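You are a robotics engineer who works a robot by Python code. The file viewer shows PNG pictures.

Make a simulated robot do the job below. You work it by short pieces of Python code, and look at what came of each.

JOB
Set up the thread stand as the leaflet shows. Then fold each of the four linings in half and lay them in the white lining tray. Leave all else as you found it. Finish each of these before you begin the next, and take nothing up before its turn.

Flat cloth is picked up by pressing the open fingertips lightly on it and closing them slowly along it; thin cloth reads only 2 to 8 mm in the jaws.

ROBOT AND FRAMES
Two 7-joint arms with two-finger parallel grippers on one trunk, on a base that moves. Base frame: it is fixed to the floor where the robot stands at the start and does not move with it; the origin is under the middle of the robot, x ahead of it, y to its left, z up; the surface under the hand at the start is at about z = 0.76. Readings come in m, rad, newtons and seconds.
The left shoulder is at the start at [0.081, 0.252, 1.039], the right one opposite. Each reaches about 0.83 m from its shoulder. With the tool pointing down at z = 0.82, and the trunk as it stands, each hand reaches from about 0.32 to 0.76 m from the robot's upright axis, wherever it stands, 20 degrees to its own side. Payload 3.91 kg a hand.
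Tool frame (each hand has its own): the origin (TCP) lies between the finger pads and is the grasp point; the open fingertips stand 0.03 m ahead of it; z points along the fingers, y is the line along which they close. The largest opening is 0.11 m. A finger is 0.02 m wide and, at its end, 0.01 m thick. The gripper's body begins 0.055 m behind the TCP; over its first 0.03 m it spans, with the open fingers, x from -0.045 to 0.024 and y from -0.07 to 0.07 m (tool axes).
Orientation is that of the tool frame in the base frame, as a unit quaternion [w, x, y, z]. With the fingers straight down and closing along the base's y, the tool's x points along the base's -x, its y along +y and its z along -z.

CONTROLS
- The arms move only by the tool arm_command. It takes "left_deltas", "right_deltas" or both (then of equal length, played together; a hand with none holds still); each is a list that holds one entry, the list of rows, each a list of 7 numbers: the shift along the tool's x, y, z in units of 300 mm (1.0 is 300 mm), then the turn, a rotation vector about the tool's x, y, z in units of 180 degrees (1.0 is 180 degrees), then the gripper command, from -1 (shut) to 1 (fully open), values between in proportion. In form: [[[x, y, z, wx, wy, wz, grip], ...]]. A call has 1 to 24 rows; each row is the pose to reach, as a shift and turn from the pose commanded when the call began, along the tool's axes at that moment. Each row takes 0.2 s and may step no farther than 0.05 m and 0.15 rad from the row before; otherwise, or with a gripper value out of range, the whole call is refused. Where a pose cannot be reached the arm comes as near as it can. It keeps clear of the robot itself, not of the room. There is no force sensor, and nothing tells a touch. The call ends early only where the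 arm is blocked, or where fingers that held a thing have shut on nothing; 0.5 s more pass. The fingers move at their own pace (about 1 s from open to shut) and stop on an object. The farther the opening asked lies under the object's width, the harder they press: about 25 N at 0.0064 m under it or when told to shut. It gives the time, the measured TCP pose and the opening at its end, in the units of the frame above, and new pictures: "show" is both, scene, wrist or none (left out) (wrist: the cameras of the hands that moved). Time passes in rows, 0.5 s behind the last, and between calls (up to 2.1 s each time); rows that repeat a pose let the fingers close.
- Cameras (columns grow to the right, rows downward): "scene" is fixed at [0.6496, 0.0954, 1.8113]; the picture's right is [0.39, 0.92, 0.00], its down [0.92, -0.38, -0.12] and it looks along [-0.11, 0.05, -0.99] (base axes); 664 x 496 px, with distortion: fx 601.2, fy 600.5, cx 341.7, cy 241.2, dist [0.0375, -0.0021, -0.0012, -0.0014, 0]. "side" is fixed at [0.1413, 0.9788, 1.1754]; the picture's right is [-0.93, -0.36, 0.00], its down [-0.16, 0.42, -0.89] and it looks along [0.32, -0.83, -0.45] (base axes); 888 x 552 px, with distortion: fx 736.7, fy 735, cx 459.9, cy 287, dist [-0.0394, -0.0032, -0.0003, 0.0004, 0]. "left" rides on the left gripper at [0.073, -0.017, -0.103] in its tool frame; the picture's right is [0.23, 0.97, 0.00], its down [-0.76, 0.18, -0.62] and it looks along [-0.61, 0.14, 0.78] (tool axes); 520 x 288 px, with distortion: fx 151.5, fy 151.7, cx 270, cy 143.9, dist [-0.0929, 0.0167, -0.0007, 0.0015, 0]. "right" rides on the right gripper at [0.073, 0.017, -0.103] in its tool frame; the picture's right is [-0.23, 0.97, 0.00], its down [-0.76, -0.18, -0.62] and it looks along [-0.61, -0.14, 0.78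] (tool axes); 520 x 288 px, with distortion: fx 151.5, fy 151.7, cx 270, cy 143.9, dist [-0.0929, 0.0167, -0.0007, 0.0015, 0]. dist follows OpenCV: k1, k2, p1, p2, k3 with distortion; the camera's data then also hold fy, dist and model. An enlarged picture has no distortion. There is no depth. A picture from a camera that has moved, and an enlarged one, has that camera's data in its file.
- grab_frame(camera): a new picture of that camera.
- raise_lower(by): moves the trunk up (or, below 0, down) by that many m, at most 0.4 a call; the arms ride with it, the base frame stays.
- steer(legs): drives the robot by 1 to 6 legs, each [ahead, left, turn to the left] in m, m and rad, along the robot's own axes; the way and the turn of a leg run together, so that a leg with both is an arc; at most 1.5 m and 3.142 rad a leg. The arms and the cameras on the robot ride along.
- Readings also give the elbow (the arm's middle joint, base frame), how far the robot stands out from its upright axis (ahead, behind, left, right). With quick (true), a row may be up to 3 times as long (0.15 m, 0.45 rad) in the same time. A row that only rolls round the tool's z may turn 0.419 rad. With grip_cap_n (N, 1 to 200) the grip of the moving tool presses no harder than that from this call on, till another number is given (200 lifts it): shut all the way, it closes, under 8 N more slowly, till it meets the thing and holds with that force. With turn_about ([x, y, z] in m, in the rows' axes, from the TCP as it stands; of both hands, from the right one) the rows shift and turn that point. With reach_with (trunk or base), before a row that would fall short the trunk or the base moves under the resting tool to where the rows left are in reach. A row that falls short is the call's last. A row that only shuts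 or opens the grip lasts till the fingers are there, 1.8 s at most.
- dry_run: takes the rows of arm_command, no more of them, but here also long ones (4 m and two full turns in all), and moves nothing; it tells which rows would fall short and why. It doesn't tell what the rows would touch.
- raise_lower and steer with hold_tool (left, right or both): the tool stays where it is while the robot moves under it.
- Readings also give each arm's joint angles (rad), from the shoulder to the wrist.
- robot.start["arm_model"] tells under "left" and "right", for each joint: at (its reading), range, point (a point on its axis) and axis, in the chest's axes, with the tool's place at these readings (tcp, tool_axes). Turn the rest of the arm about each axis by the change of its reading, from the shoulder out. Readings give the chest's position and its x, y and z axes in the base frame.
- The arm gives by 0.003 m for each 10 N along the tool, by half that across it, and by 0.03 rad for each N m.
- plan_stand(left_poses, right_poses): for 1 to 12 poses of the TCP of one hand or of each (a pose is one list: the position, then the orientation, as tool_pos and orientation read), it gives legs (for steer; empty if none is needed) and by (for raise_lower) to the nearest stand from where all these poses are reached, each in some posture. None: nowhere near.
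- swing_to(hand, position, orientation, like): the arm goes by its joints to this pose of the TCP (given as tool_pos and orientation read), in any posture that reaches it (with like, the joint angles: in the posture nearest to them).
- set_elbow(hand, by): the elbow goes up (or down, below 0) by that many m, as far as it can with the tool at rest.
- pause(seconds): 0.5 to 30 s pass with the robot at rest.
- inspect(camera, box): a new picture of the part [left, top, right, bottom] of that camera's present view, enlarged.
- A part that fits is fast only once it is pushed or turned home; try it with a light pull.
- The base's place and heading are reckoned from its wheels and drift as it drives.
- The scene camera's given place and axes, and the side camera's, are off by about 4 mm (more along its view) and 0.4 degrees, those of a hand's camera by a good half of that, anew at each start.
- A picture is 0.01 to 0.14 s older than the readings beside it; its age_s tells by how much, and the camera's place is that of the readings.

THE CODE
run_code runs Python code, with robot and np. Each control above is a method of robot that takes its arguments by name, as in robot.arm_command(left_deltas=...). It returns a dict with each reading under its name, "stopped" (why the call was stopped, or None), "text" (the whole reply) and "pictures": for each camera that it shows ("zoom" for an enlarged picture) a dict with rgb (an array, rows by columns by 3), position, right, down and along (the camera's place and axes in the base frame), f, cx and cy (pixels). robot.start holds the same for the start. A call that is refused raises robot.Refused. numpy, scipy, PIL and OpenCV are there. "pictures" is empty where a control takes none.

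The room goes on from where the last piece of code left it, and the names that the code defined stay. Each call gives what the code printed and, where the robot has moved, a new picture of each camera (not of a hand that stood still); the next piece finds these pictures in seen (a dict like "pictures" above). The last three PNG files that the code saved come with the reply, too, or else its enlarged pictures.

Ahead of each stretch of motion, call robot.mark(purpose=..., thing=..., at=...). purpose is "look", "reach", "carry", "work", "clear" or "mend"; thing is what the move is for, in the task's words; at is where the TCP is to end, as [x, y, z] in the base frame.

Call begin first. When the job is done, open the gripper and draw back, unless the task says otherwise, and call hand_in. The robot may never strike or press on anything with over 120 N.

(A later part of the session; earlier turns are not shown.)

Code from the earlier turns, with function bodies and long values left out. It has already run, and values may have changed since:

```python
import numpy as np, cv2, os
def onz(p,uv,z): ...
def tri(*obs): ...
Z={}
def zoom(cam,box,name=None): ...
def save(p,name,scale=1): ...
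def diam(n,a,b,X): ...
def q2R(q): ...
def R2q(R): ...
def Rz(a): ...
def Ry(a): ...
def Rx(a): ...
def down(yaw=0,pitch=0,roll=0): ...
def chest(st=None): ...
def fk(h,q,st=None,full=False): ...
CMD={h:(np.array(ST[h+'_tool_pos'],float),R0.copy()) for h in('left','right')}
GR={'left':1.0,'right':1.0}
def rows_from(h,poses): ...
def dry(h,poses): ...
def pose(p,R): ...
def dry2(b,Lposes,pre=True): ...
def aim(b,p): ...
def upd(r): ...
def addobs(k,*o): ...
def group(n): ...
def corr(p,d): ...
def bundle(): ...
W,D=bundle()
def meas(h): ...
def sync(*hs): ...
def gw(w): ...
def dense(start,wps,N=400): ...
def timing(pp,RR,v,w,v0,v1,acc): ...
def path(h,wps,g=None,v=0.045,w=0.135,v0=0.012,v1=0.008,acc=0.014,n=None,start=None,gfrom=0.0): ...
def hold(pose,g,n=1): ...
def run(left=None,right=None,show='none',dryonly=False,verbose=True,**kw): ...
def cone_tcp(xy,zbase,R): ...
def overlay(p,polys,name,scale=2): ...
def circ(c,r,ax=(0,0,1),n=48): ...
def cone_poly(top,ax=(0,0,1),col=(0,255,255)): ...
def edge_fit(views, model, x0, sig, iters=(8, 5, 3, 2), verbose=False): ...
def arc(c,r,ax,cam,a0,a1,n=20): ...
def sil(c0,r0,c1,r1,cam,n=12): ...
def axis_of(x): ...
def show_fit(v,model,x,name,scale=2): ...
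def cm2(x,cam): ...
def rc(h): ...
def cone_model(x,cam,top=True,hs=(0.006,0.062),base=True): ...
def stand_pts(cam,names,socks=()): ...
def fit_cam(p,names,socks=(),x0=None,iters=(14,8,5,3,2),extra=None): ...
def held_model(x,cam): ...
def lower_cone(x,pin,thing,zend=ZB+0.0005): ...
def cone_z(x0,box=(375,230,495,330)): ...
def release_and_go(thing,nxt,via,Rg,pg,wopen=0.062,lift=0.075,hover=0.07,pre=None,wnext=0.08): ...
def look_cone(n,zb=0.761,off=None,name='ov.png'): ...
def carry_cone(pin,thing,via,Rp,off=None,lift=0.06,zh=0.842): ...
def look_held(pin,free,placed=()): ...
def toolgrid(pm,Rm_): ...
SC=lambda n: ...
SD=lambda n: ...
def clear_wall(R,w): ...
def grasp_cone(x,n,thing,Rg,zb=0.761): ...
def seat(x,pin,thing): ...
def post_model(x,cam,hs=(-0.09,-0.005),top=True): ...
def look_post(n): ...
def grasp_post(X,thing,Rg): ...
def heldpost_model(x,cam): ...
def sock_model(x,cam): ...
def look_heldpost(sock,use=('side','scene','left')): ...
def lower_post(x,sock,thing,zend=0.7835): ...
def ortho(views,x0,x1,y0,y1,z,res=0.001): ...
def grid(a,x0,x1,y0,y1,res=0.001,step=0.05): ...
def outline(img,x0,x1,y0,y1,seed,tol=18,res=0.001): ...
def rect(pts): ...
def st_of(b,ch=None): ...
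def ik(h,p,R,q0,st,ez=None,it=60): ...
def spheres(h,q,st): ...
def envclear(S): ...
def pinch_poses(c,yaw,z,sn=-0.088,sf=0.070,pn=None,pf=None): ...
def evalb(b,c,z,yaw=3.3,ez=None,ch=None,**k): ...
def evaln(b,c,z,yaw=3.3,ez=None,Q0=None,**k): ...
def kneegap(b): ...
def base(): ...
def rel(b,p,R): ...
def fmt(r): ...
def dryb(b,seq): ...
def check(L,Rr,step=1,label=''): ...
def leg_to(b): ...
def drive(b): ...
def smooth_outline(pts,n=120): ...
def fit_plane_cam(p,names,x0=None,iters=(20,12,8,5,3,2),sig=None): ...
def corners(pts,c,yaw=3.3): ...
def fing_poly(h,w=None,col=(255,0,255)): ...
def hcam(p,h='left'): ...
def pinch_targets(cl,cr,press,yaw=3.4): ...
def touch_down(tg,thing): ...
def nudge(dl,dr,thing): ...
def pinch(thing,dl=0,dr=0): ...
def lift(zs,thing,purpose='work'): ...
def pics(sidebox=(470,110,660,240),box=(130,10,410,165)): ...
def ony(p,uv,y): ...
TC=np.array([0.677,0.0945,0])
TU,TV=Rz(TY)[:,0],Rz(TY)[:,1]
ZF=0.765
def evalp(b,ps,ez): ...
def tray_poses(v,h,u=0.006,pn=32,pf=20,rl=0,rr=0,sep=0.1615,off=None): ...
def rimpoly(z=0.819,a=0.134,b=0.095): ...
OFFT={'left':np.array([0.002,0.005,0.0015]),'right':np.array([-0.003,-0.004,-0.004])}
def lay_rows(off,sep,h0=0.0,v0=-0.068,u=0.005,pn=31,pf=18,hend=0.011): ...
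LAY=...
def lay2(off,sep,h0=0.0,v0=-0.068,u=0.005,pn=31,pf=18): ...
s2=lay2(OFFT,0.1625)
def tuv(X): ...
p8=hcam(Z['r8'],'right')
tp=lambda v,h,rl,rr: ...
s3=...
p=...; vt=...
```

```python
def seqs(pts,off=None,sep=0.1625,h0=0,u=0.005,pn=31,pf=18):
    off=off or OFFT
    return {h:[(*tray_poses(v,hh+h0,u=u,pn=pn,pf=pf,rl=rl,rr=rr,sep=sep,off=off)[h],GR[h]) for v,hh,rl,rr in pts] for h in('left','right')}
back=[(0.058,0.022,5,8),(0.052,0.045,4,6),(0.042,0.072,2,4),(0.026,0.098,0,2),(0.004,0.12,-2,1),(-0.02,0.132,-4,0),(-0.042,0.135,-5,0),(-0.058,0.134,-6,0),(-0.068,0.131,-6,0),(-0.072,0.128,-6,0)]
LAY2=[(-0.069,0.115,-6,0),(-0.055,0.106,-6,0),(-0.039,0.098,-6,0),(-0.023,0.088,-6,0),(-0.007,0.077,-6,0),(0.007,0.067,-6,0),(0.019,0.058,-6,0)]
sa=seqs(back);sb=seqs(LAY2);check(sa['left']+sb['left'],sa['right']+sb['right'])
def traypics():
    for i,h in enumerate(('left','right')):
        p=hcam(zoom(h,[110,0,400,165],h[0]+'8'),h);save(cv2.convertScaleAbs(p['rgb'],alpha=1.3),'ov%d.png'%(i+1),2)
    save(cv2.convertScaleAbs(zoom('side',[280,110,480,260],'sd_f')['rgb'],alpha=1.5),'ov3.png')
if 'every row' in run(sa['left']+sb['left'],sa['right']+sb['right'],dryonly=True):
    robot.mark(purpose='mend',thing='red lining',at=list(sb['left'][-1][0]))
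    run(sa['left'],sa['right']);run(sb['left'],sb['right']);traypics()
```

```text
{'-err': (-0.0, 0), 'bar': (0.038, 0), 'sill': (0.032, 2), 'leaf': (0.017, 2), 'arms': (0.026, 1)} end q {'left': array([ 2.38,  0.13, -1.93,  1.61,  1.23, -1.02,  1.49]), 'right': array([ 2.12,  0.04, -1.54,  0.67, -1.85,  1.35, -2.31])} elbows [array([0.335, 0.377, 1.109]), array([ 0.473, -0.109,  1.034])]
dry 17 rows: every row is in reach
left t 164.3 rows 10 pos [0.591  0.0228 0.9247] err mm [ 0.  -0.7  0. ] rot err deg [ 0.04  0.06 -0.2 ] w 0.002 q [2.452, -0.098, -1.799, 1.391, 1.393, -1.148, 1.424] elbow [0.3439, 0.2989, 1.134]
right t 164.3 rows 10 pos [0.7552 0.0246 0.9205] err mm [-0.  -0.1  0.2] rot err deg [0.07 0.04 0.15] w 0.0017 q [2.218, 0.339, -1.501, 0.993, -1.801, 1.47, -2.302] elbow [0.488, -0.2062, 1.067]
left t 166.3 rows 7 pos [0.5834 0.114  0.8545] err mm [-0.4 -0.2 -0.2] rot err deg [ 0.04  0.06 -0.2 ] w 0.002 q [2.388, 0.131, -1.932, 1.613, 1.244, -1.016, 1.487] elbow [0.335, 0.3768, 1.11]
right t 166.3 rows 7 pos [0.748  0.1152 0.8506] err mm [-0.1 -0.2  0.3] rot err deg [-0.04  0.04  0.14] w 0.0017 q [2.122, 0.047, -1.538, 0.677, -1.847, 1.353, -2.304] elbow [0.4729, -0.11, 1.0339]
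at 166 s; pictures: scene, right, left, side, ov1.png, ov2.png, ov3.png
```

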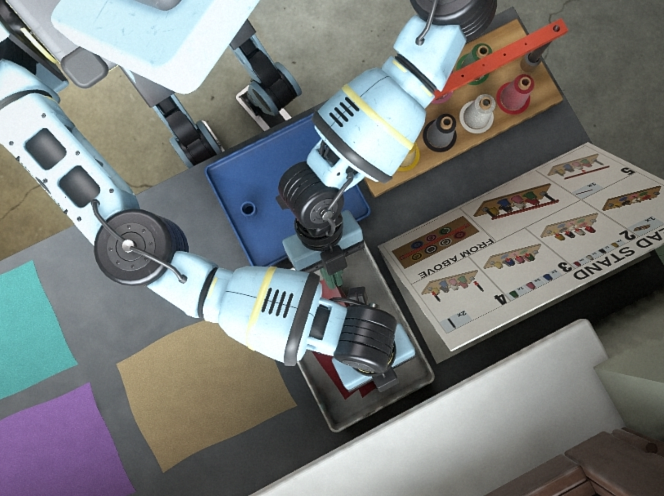

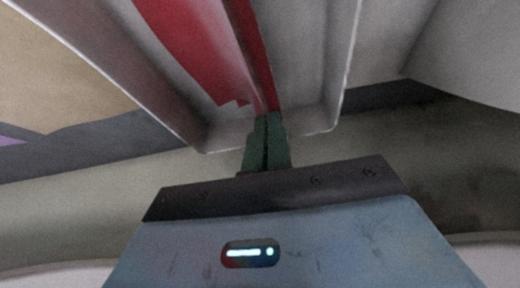

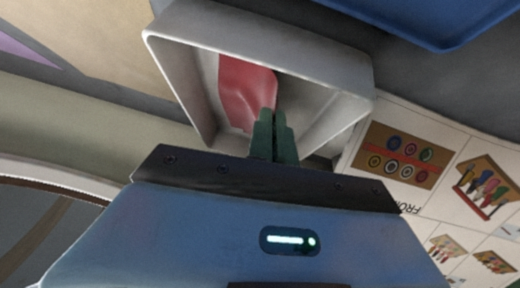

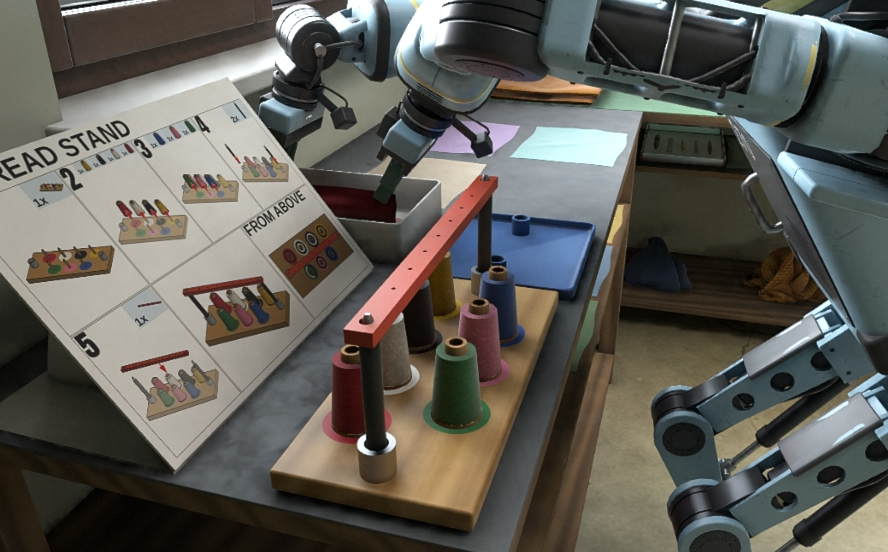

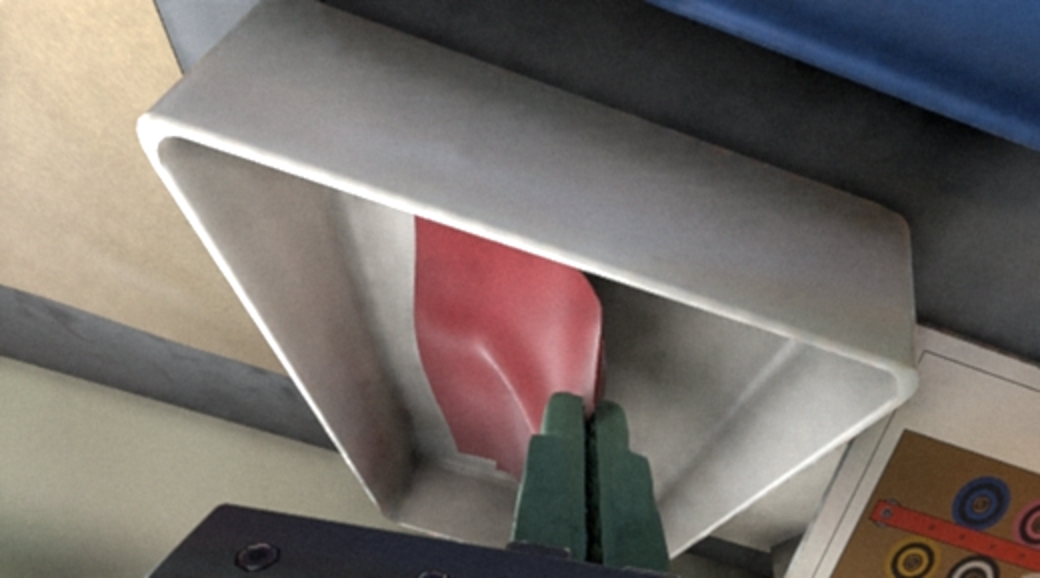

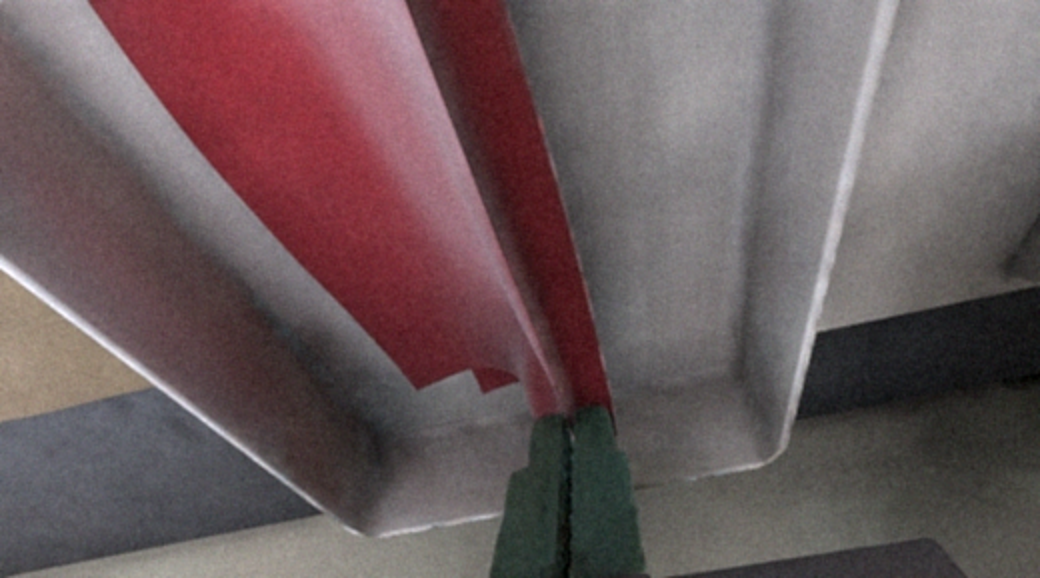

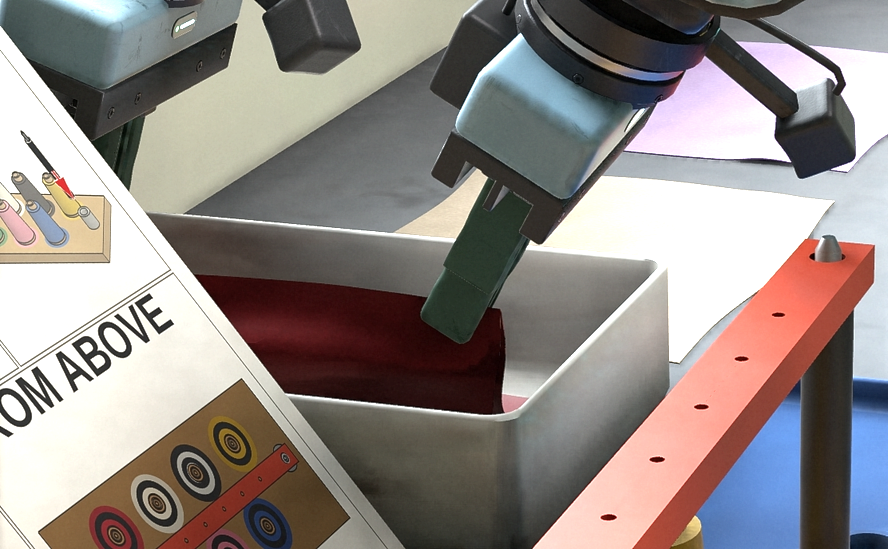

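```python
p8=hcam(Z['r8'],'right');print('far',tuv(onz(p8,[(208,195),(242,196.5),(45,0)],ZF-0.002)-OFFT['right']*[1,1,0]))
p8=hcam(Z['l8'],'left');print('by left',tuv(onz(p8,[(207.5,108),(207.5,160),(229,226),(248,234)],ZF+0.003)-OFFT['left']*[1,1,0]))
p=hcam(zoom('right',[205,70,295,125],'r9'),'right');save(cv2.convertScaleAbs(p['rgb'],alpha=1.6),'ov1.png',2)
p=hcam(zoom('left',[205,55,305,135],'l9'),'left');save(cv2.convertScaleAbs(p['rgb'],alpha=1.6),'ov2.png',2)
save(cv2.convertScaleAbs(zoom('scene',[285,250,420,420])['rgb'],alpha=1.5),'ov3.png')
```

```text
far [[ 0.099  -0.053 ]
 [ 0.1089 -0.0251]
 [-0.0254 -0.0659]]
by left [[-0.0808 -0.0573]
 [-0.025  -0.0652]
 [ 0.1049 -0.052 ]
 [ 0.1137 -0.0235]]
at 166 s; pictures: ov1.png, ov2.png, ov3.png
```

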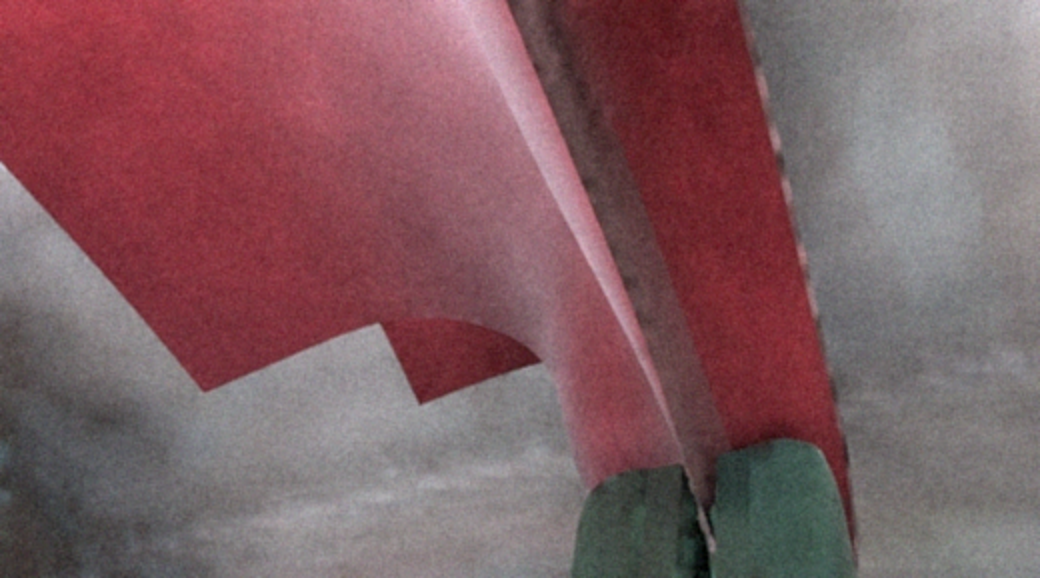

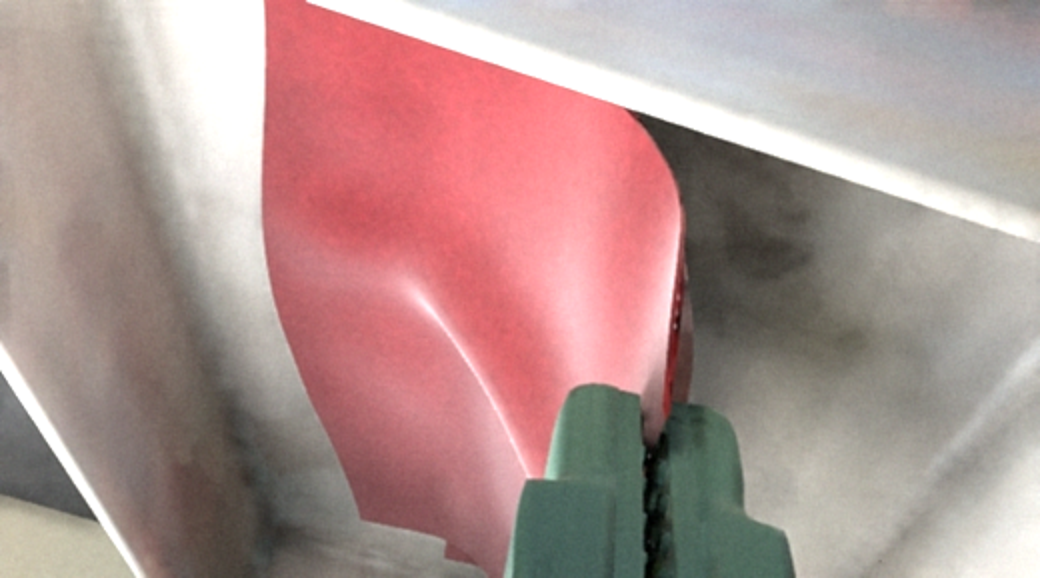

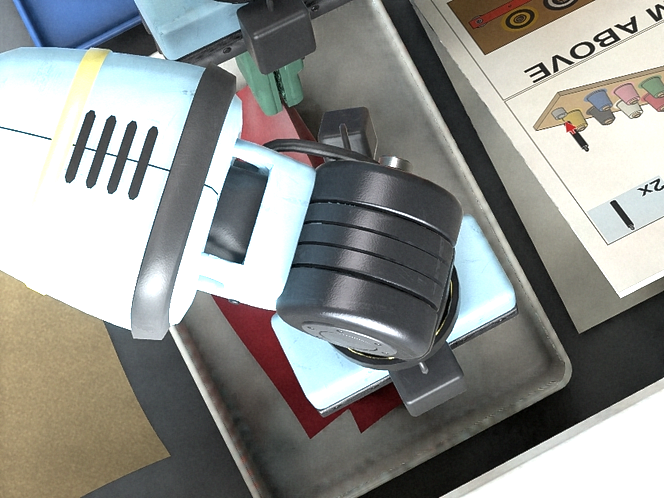

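```python
sb=seqs([(0.026,0.049,-5,0),(0.031,0.040,-4,0)])
sb['right'].append((*sb['right'][-1][:2],gw(0.04)))
check(sb['left'],sb['right'])
robot.mark(purpose='carry',thing='red lining',at=list(sb['left'][-1][0]))
run(sb['left'],sb['right']);traypics()
```

```text
{'-err': (-0.0, 0), 'bar': (0.049, 1), 'sill': (0.033, 0), 'leaf': (0.029, 1), 'arms': (0.029, 1)} end q {'left': array([ 2.37,  0.13, -1.97,  1.61,  1.21, -1.02,  1.49]), 'right': array([ 2.1 , -0.01, -1.54,  0.59, -1.85,  1.32, -2.32])} elbows [array([0.335, 0.378, 1.103]), array([ 0.466, -0.091,  1.025])]
left t 167.4 rows 3 pos [0.5831 0.1248 0.8374] err mm [ 0.1 -0.4  0.6] rot err deg [ 0.18  0.13 -0.2 ] w 0.002 q [2.368, 0.134, -1.96, 1.613, 1.213, -1.023, 1.484] elbow [0.336, 0.3779, 1.103]
right t 167.4 rows 3 pos [0.7467 0.1268 0.833 ] err mm [-0.4 -0.6  0.7] rot err deg [-0.01 -0.19  0.02] w 0.0397 q [2.098, -0.005, -1.546, 0.6, -1.855, 1.319, -2.318] elbow [0.467, -0.093, 1.0251]
at 167 s; pictures: scene, right, left, side, ov1.png, ov2.png, ov3.png
```

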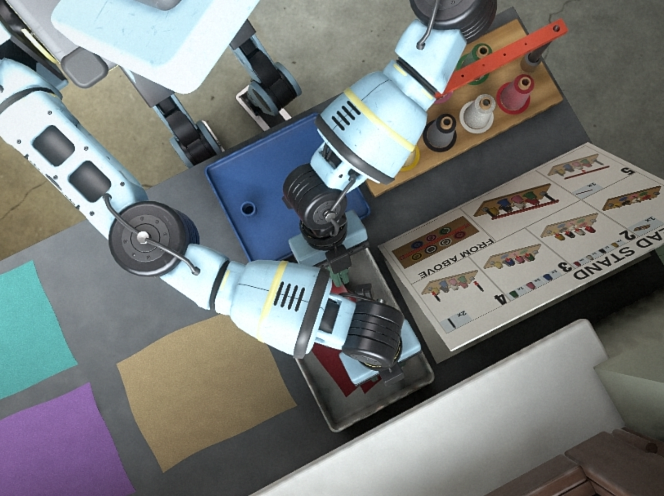

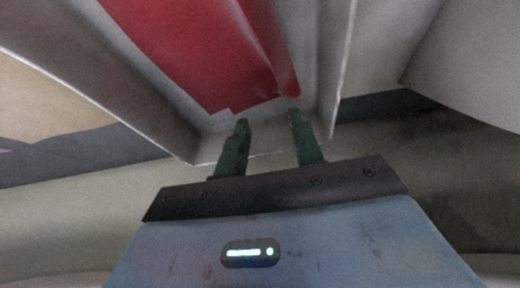

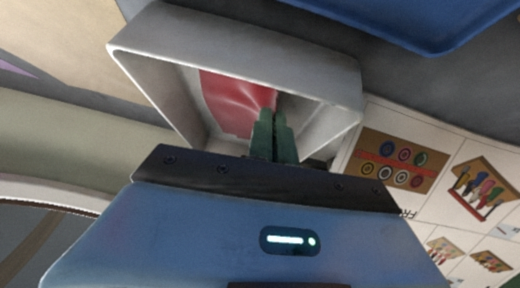

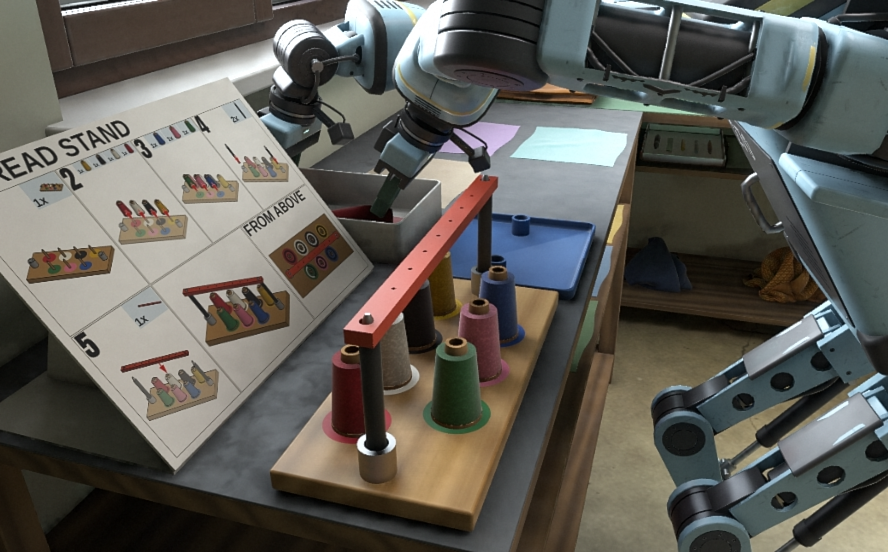

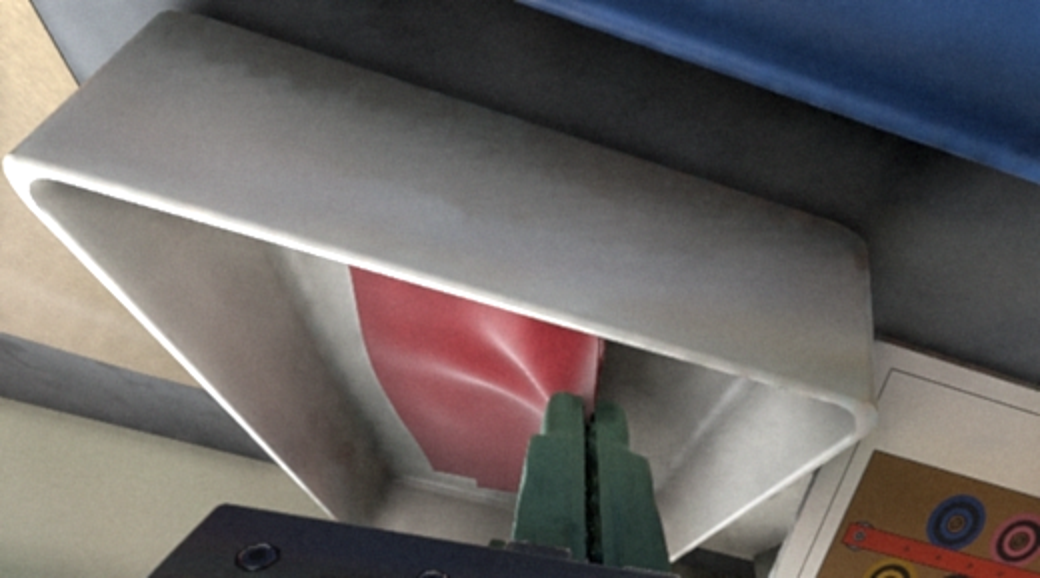

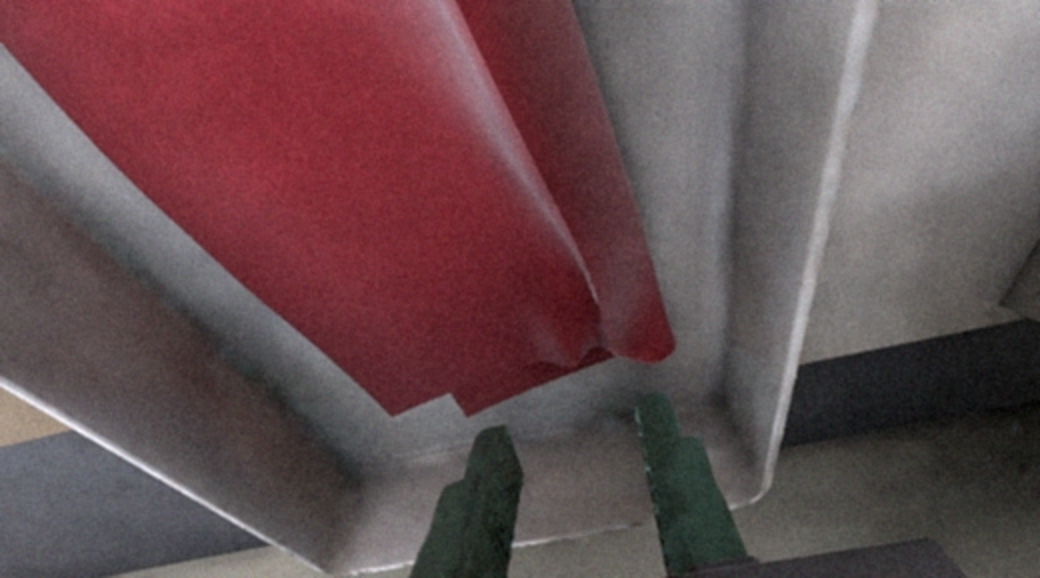

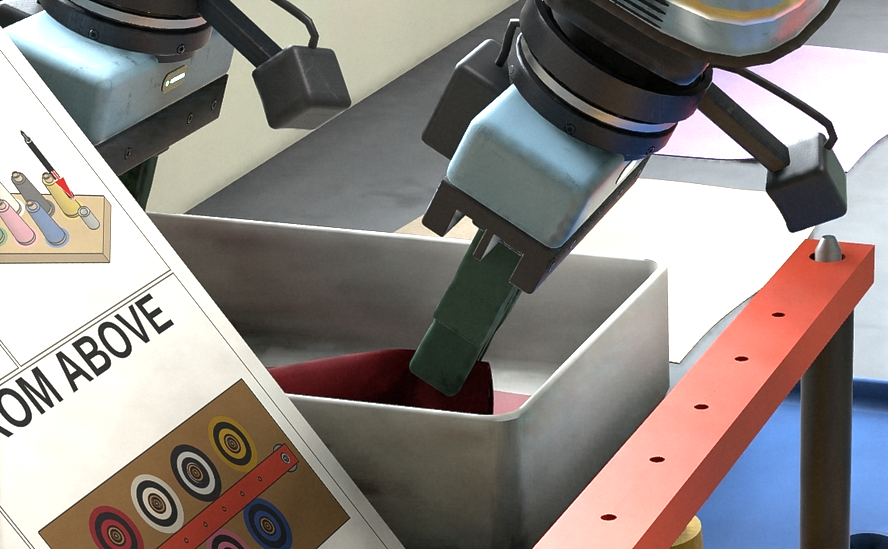

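```python
def rp(v,h,g=-1,u=0.005,rr=0): return (*tray_poses(v,h,u=u,pn=31,pf=18,rr=rr,sep=0.1625,off=OFFT)['right'],g)
Rr=[rp(0.018,0.041,gw(0.012)),rp(0.0,0.034,gw(0.012)),rp(-0.012,0.02,gw(0.012)),rp(-0.015,0.008,gw(0.012)),rp(-0.015,0.003,gw(0.012)),rp(-0.015,0.0005,gw(0.012))]
check([(*CMD['left'],-1)],Rr)
robot.mark(purpose='mend',thing='red lining',at=list(Rr[-1][0]))
run(right=Rr);traypics()
```

```text
{'-err': (-0.0, 0), 'bar': (0.048, 0), 'sill': (0.036, 0), 'leaf': (0.04, 0), 'arms': (0.032, 0)} end q {'left': array([ 2.37,  0.14, -1.96,  1.61,  1.21, -1.02,  1.49]), 'right': array([ 2.04,  0.16, -1.57,  0.79, -1.88,  1.27, -2.27])} elbows [array([0.335, 0.379, 1.102]), array([ 0.48 , -0.145,  1.004])]
right t 169.0 rows 6 pos [0.7513 0.0811 0.7931] err mm [ 0.6 -0.4  0.3] rot err deg [-0.01 -0.19  0.02] w 0.0119 q [2.039, 0.157, -1.573, 0.798, -1.885, 1.269, -2.264] elbow [0.4801, -0.146, 1.0041]
at 169 s; pictures: scene, right, side, ov1.png, ov2.png, ov3.png
```

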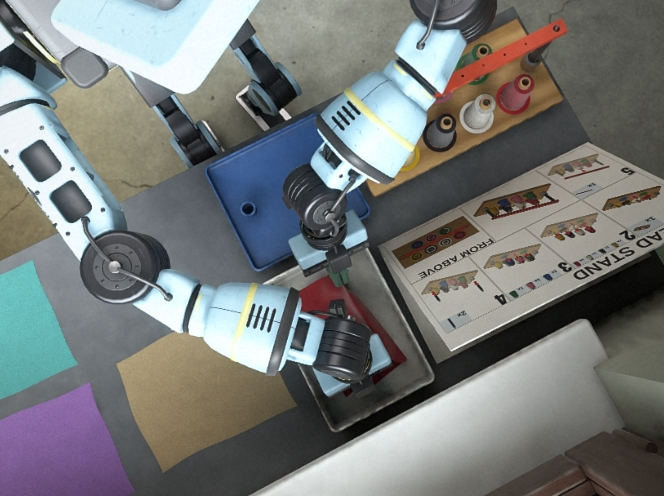

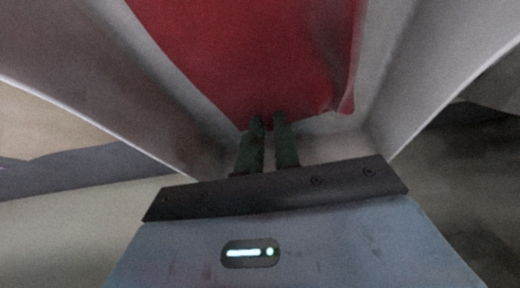

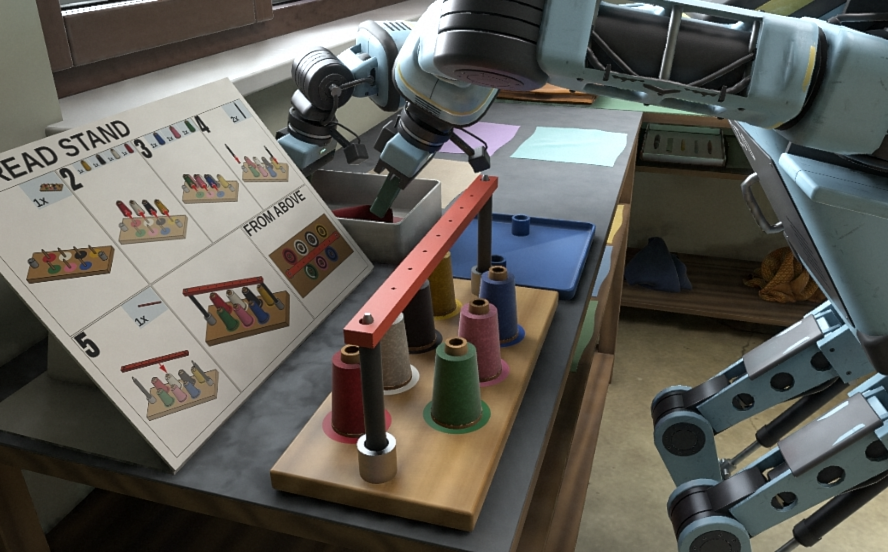

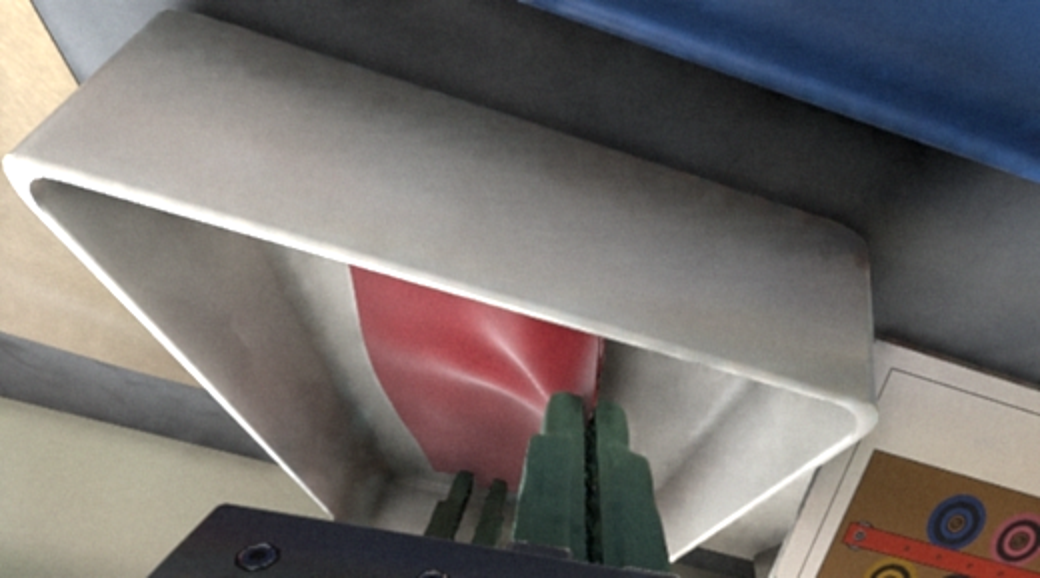

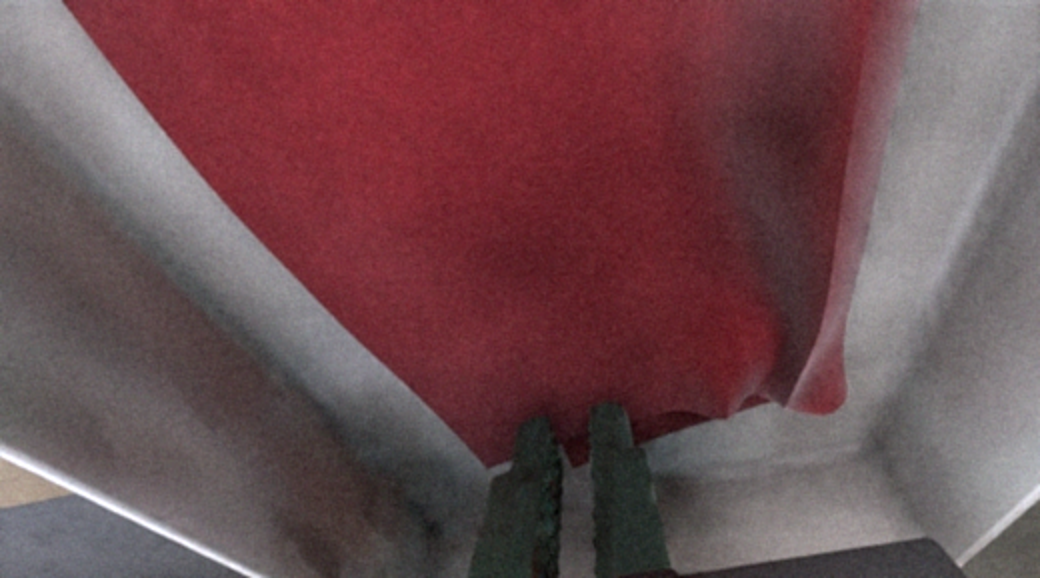

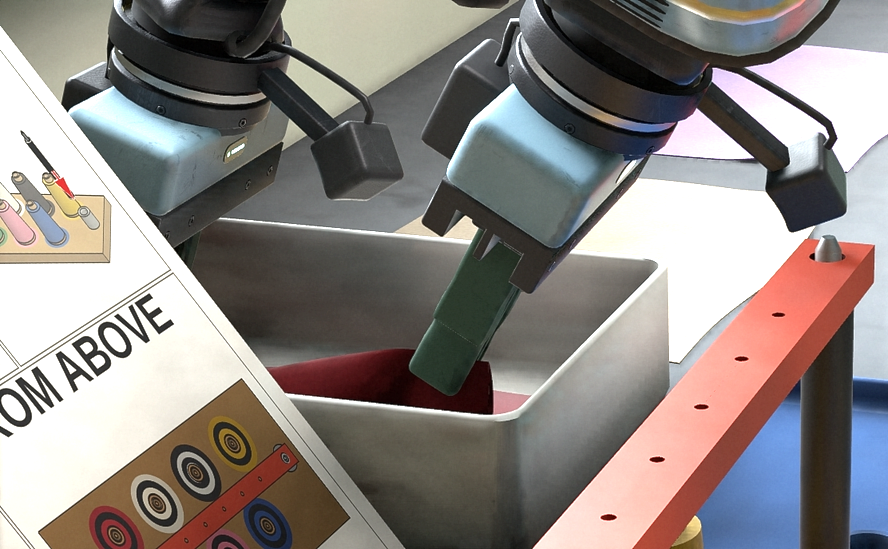

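```python
run(right=[rp(-0.015,-0.0015,gw(0.012))])
```

```text
right t 169.5 rows 1 pos [0.7512 0.0815 0.7909] err mm [0.5 0.  0.1] rot err deg [-0.01 -0.19  0.02] w 0.0119 q [2.035, 0.155, -1.574, 0.796, -1.885, 1.265, -2.264] elbow [0.48, -0.1452, 1.0031]
at 170 s; pictures: scene, side
```

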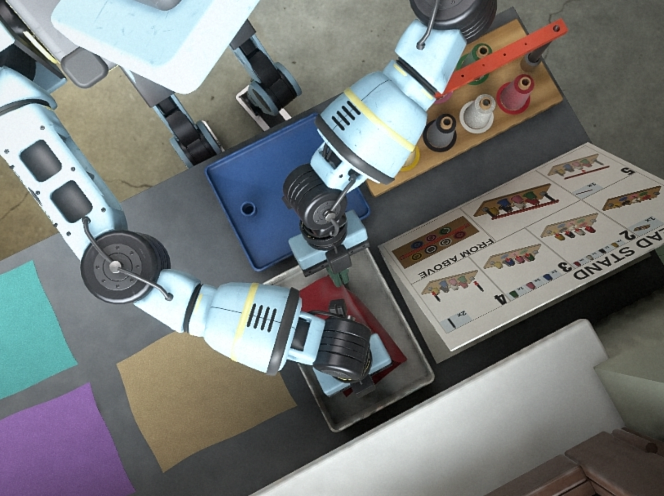

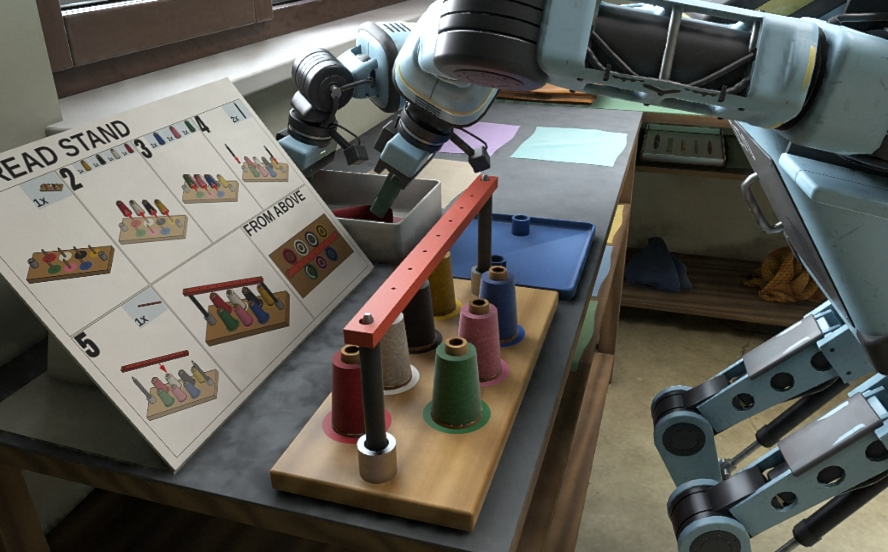

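```python
run(right=[rp(-0.015,-0.003,gw(0.012))])
p=hcam(zoom('right',[215,90,365,150],'r9'),'right');save(cv2.convertScaleAbs(p['rgb'],alpha=1.8),'ov1.png',2)
```

```text
right t 169.9 rows 1 pos [0.7512 0.0815 0.7904] err mm [0.5 0.  1.1] rot err deg [-0.01 -0.19  0.02] w 0.0119 q [2.033, 0.155, -1.574, 0.794, -1.885, 1.264, -2.265] elbow [0.48, -0.1452, 1.0031]
at 170 s; pictures: scene, side, ov1.png
```

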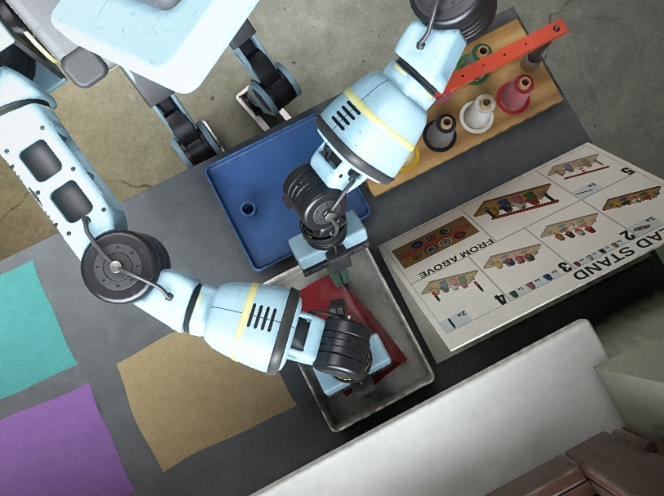

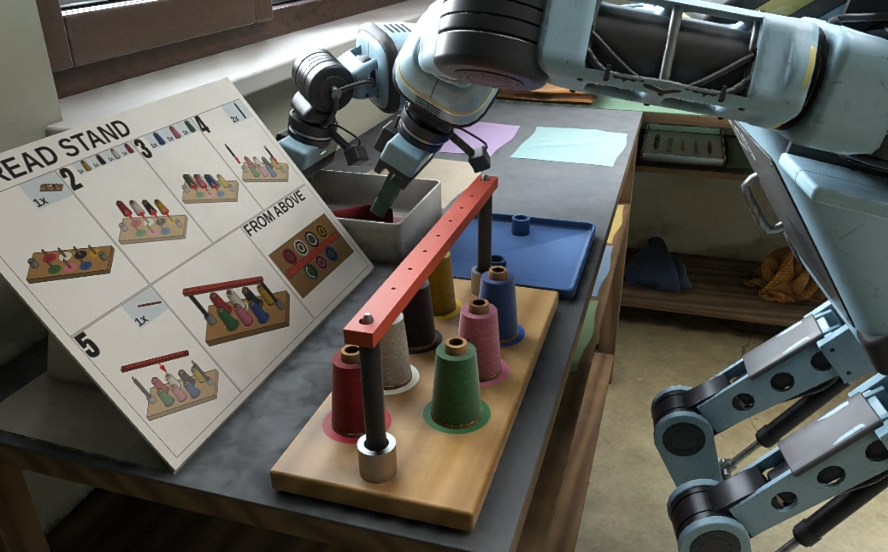

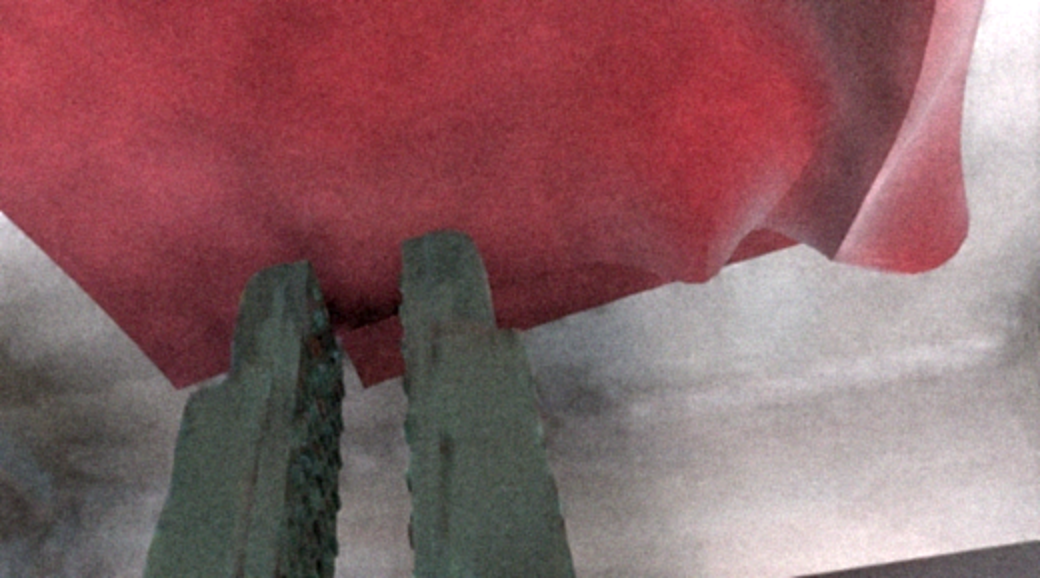

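```python
robot.mark(purpose='mend',thing='red lining',at=list(rp(-0.003,-0.003)[0]))
run(right=[rp(v,-0.0029,gw(0.012)) for v in(-0.011,-0.007,-0.003)])
p=hcam(zoom('right',[215,90,365,150],'r9'),'right');save(cv2.convertScaleAbs(p['rgb'],alpha=1.8),'ov1.png',2)
save(cv2.convertScaleAbs(zoom('scene',[250,230,445,440])['rgb'],alpha=1.5),'ov3.png')
```

```text
right t 171.6 rows 3 pos [0.7508 0.0927 0.79  ] err mm [ 1.  -0.8  0.6] rot err deg [-0.13 -0.19  0.  ] w 0.0119 q [2.033, 0.112, -1.573, 0.737, -1.883, 1.26, -2.278] elbow [0.4769, -0.1309, 1.0029]
at 172 s; pictures: scene, right, side, ov1.png, ov3.png
```

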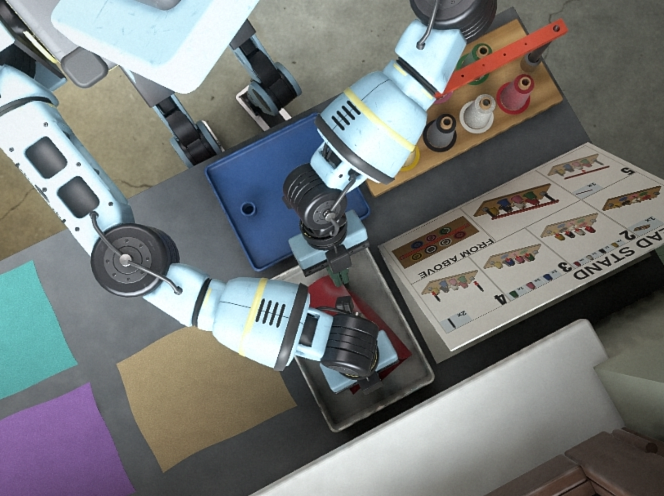

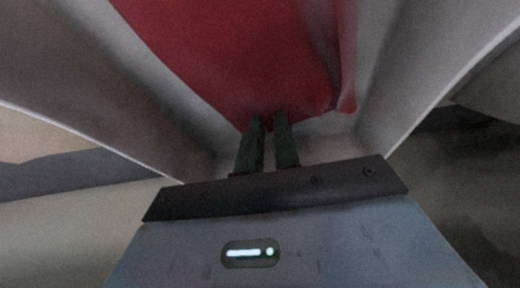

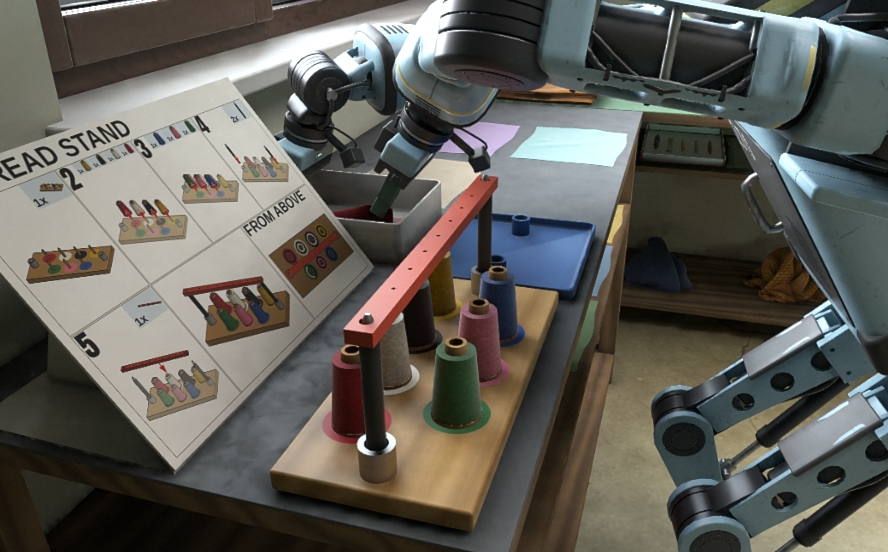

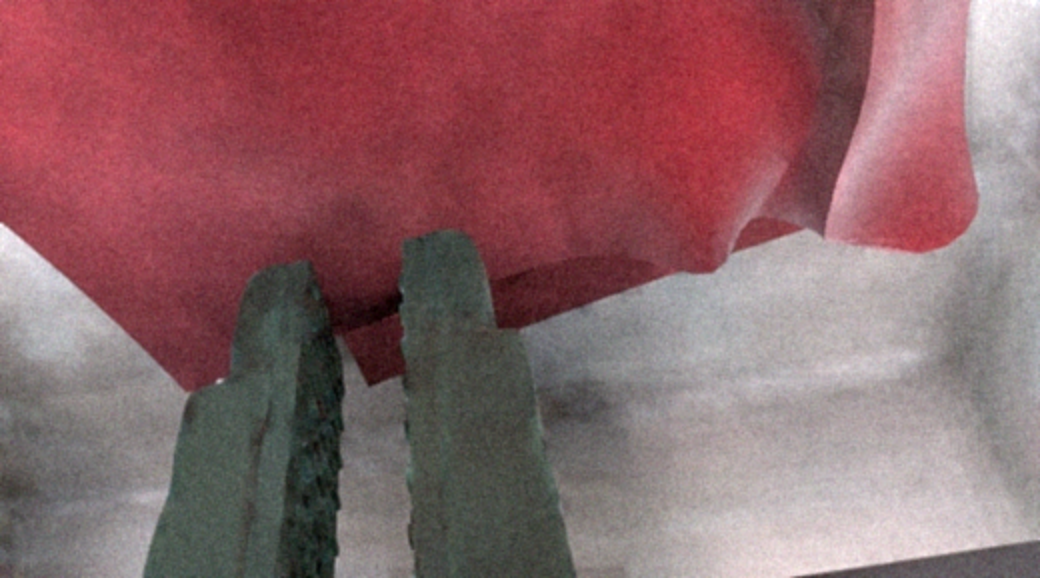

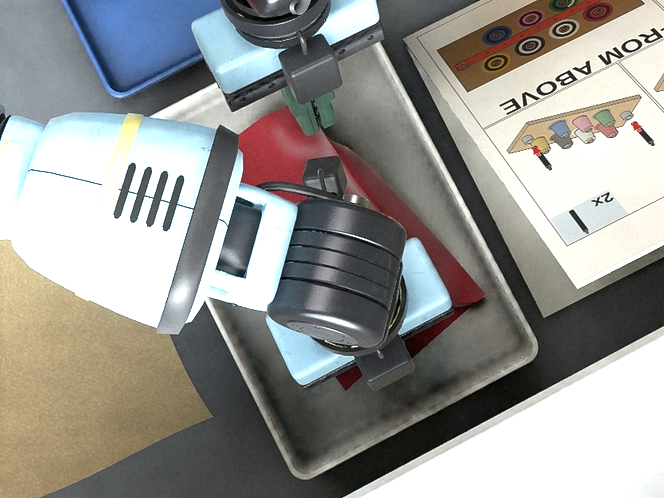

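```python
g=gw(0.012)
robot.mark(purpose='mend',thing='red lining',at=list(rp(-0.021,-0.003)[0]))
run(right=[rp(v,-0.0031,g) for v in(-0.009,-0.015,-0.021)])
def rsave(box=(215,90,365,150),name='ov1.png',key='r9',alpha=1.8):
    p=hcam(zoom('right',box,key),'right');save(cv2.convertScaleAbs(p['rgb'],alpha=alpha),name,2);return p
p=rsave((185,75,365,150))
```

```text
right t 172.6 rows 3 pos [0.7515 0.0744 0.7904] err mm [ 0.3 -1.1  1.2] rot err deg [-0.12 -0.31  0.  ] w 0.0119 q [2.033, 0.18, -1.576, 0.826, -1.887, 1.264, -2.257] elbow [0.482, -0.1531, 1.003]
at 173 s; pictures: scene, right, side, ov1.png
```

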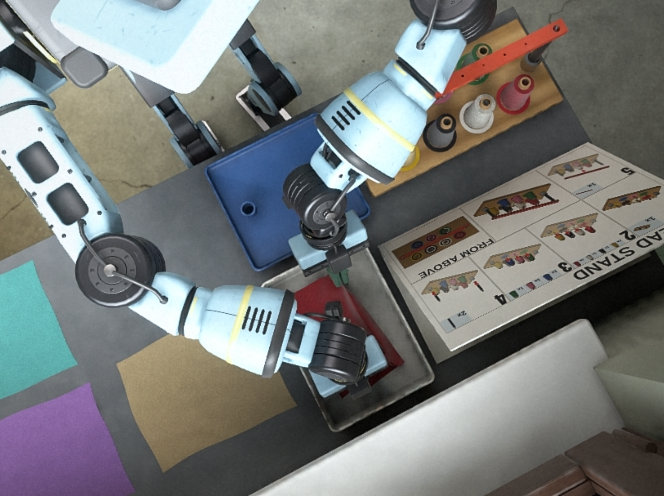

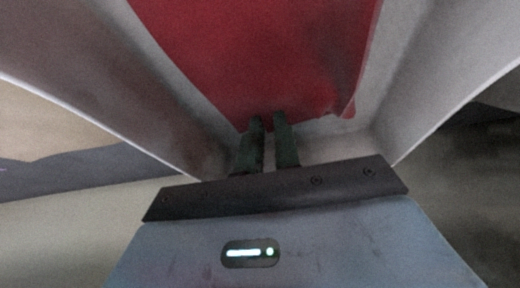

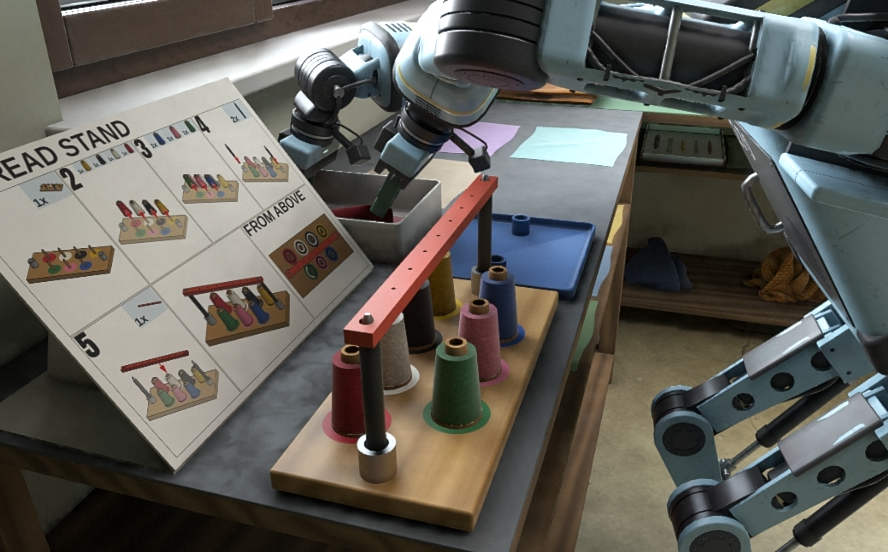

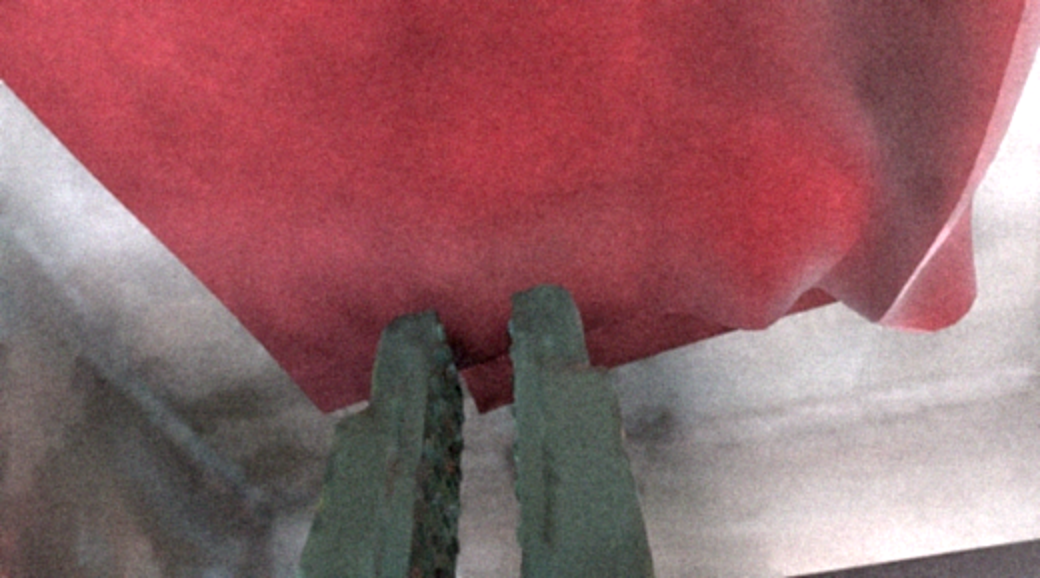

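```python
zt=meas('right')[0][2]-0.0313
def ruv(p,pts,z=None): return tuv(onz(p,np.array(pts)/2,zt if z is None else z)-OFFT['right']*[1,1,0])
print(zt,ruv(p,[(326,411),(480,412),(462,372),(215,290),(90,175),(437,312),(512,296),(572,290),(975,300)]))
```

```text
0.7591 [[ 0.0975 -0.058 ]
 [ 0.1073 -0.0282]
 [ 0.0939 -0.0287]
 [ 0.0612 -0.0631]
 [ 0.0361 -0.0691]
 [ 0.0768 -0.0289]
 [ 0.0768 -0.0154]
 [ 0.0784 -0.005 ]
 [ 0.1024  0.0675]]
at 173 s; pictures: none, as the robot has not moved
```

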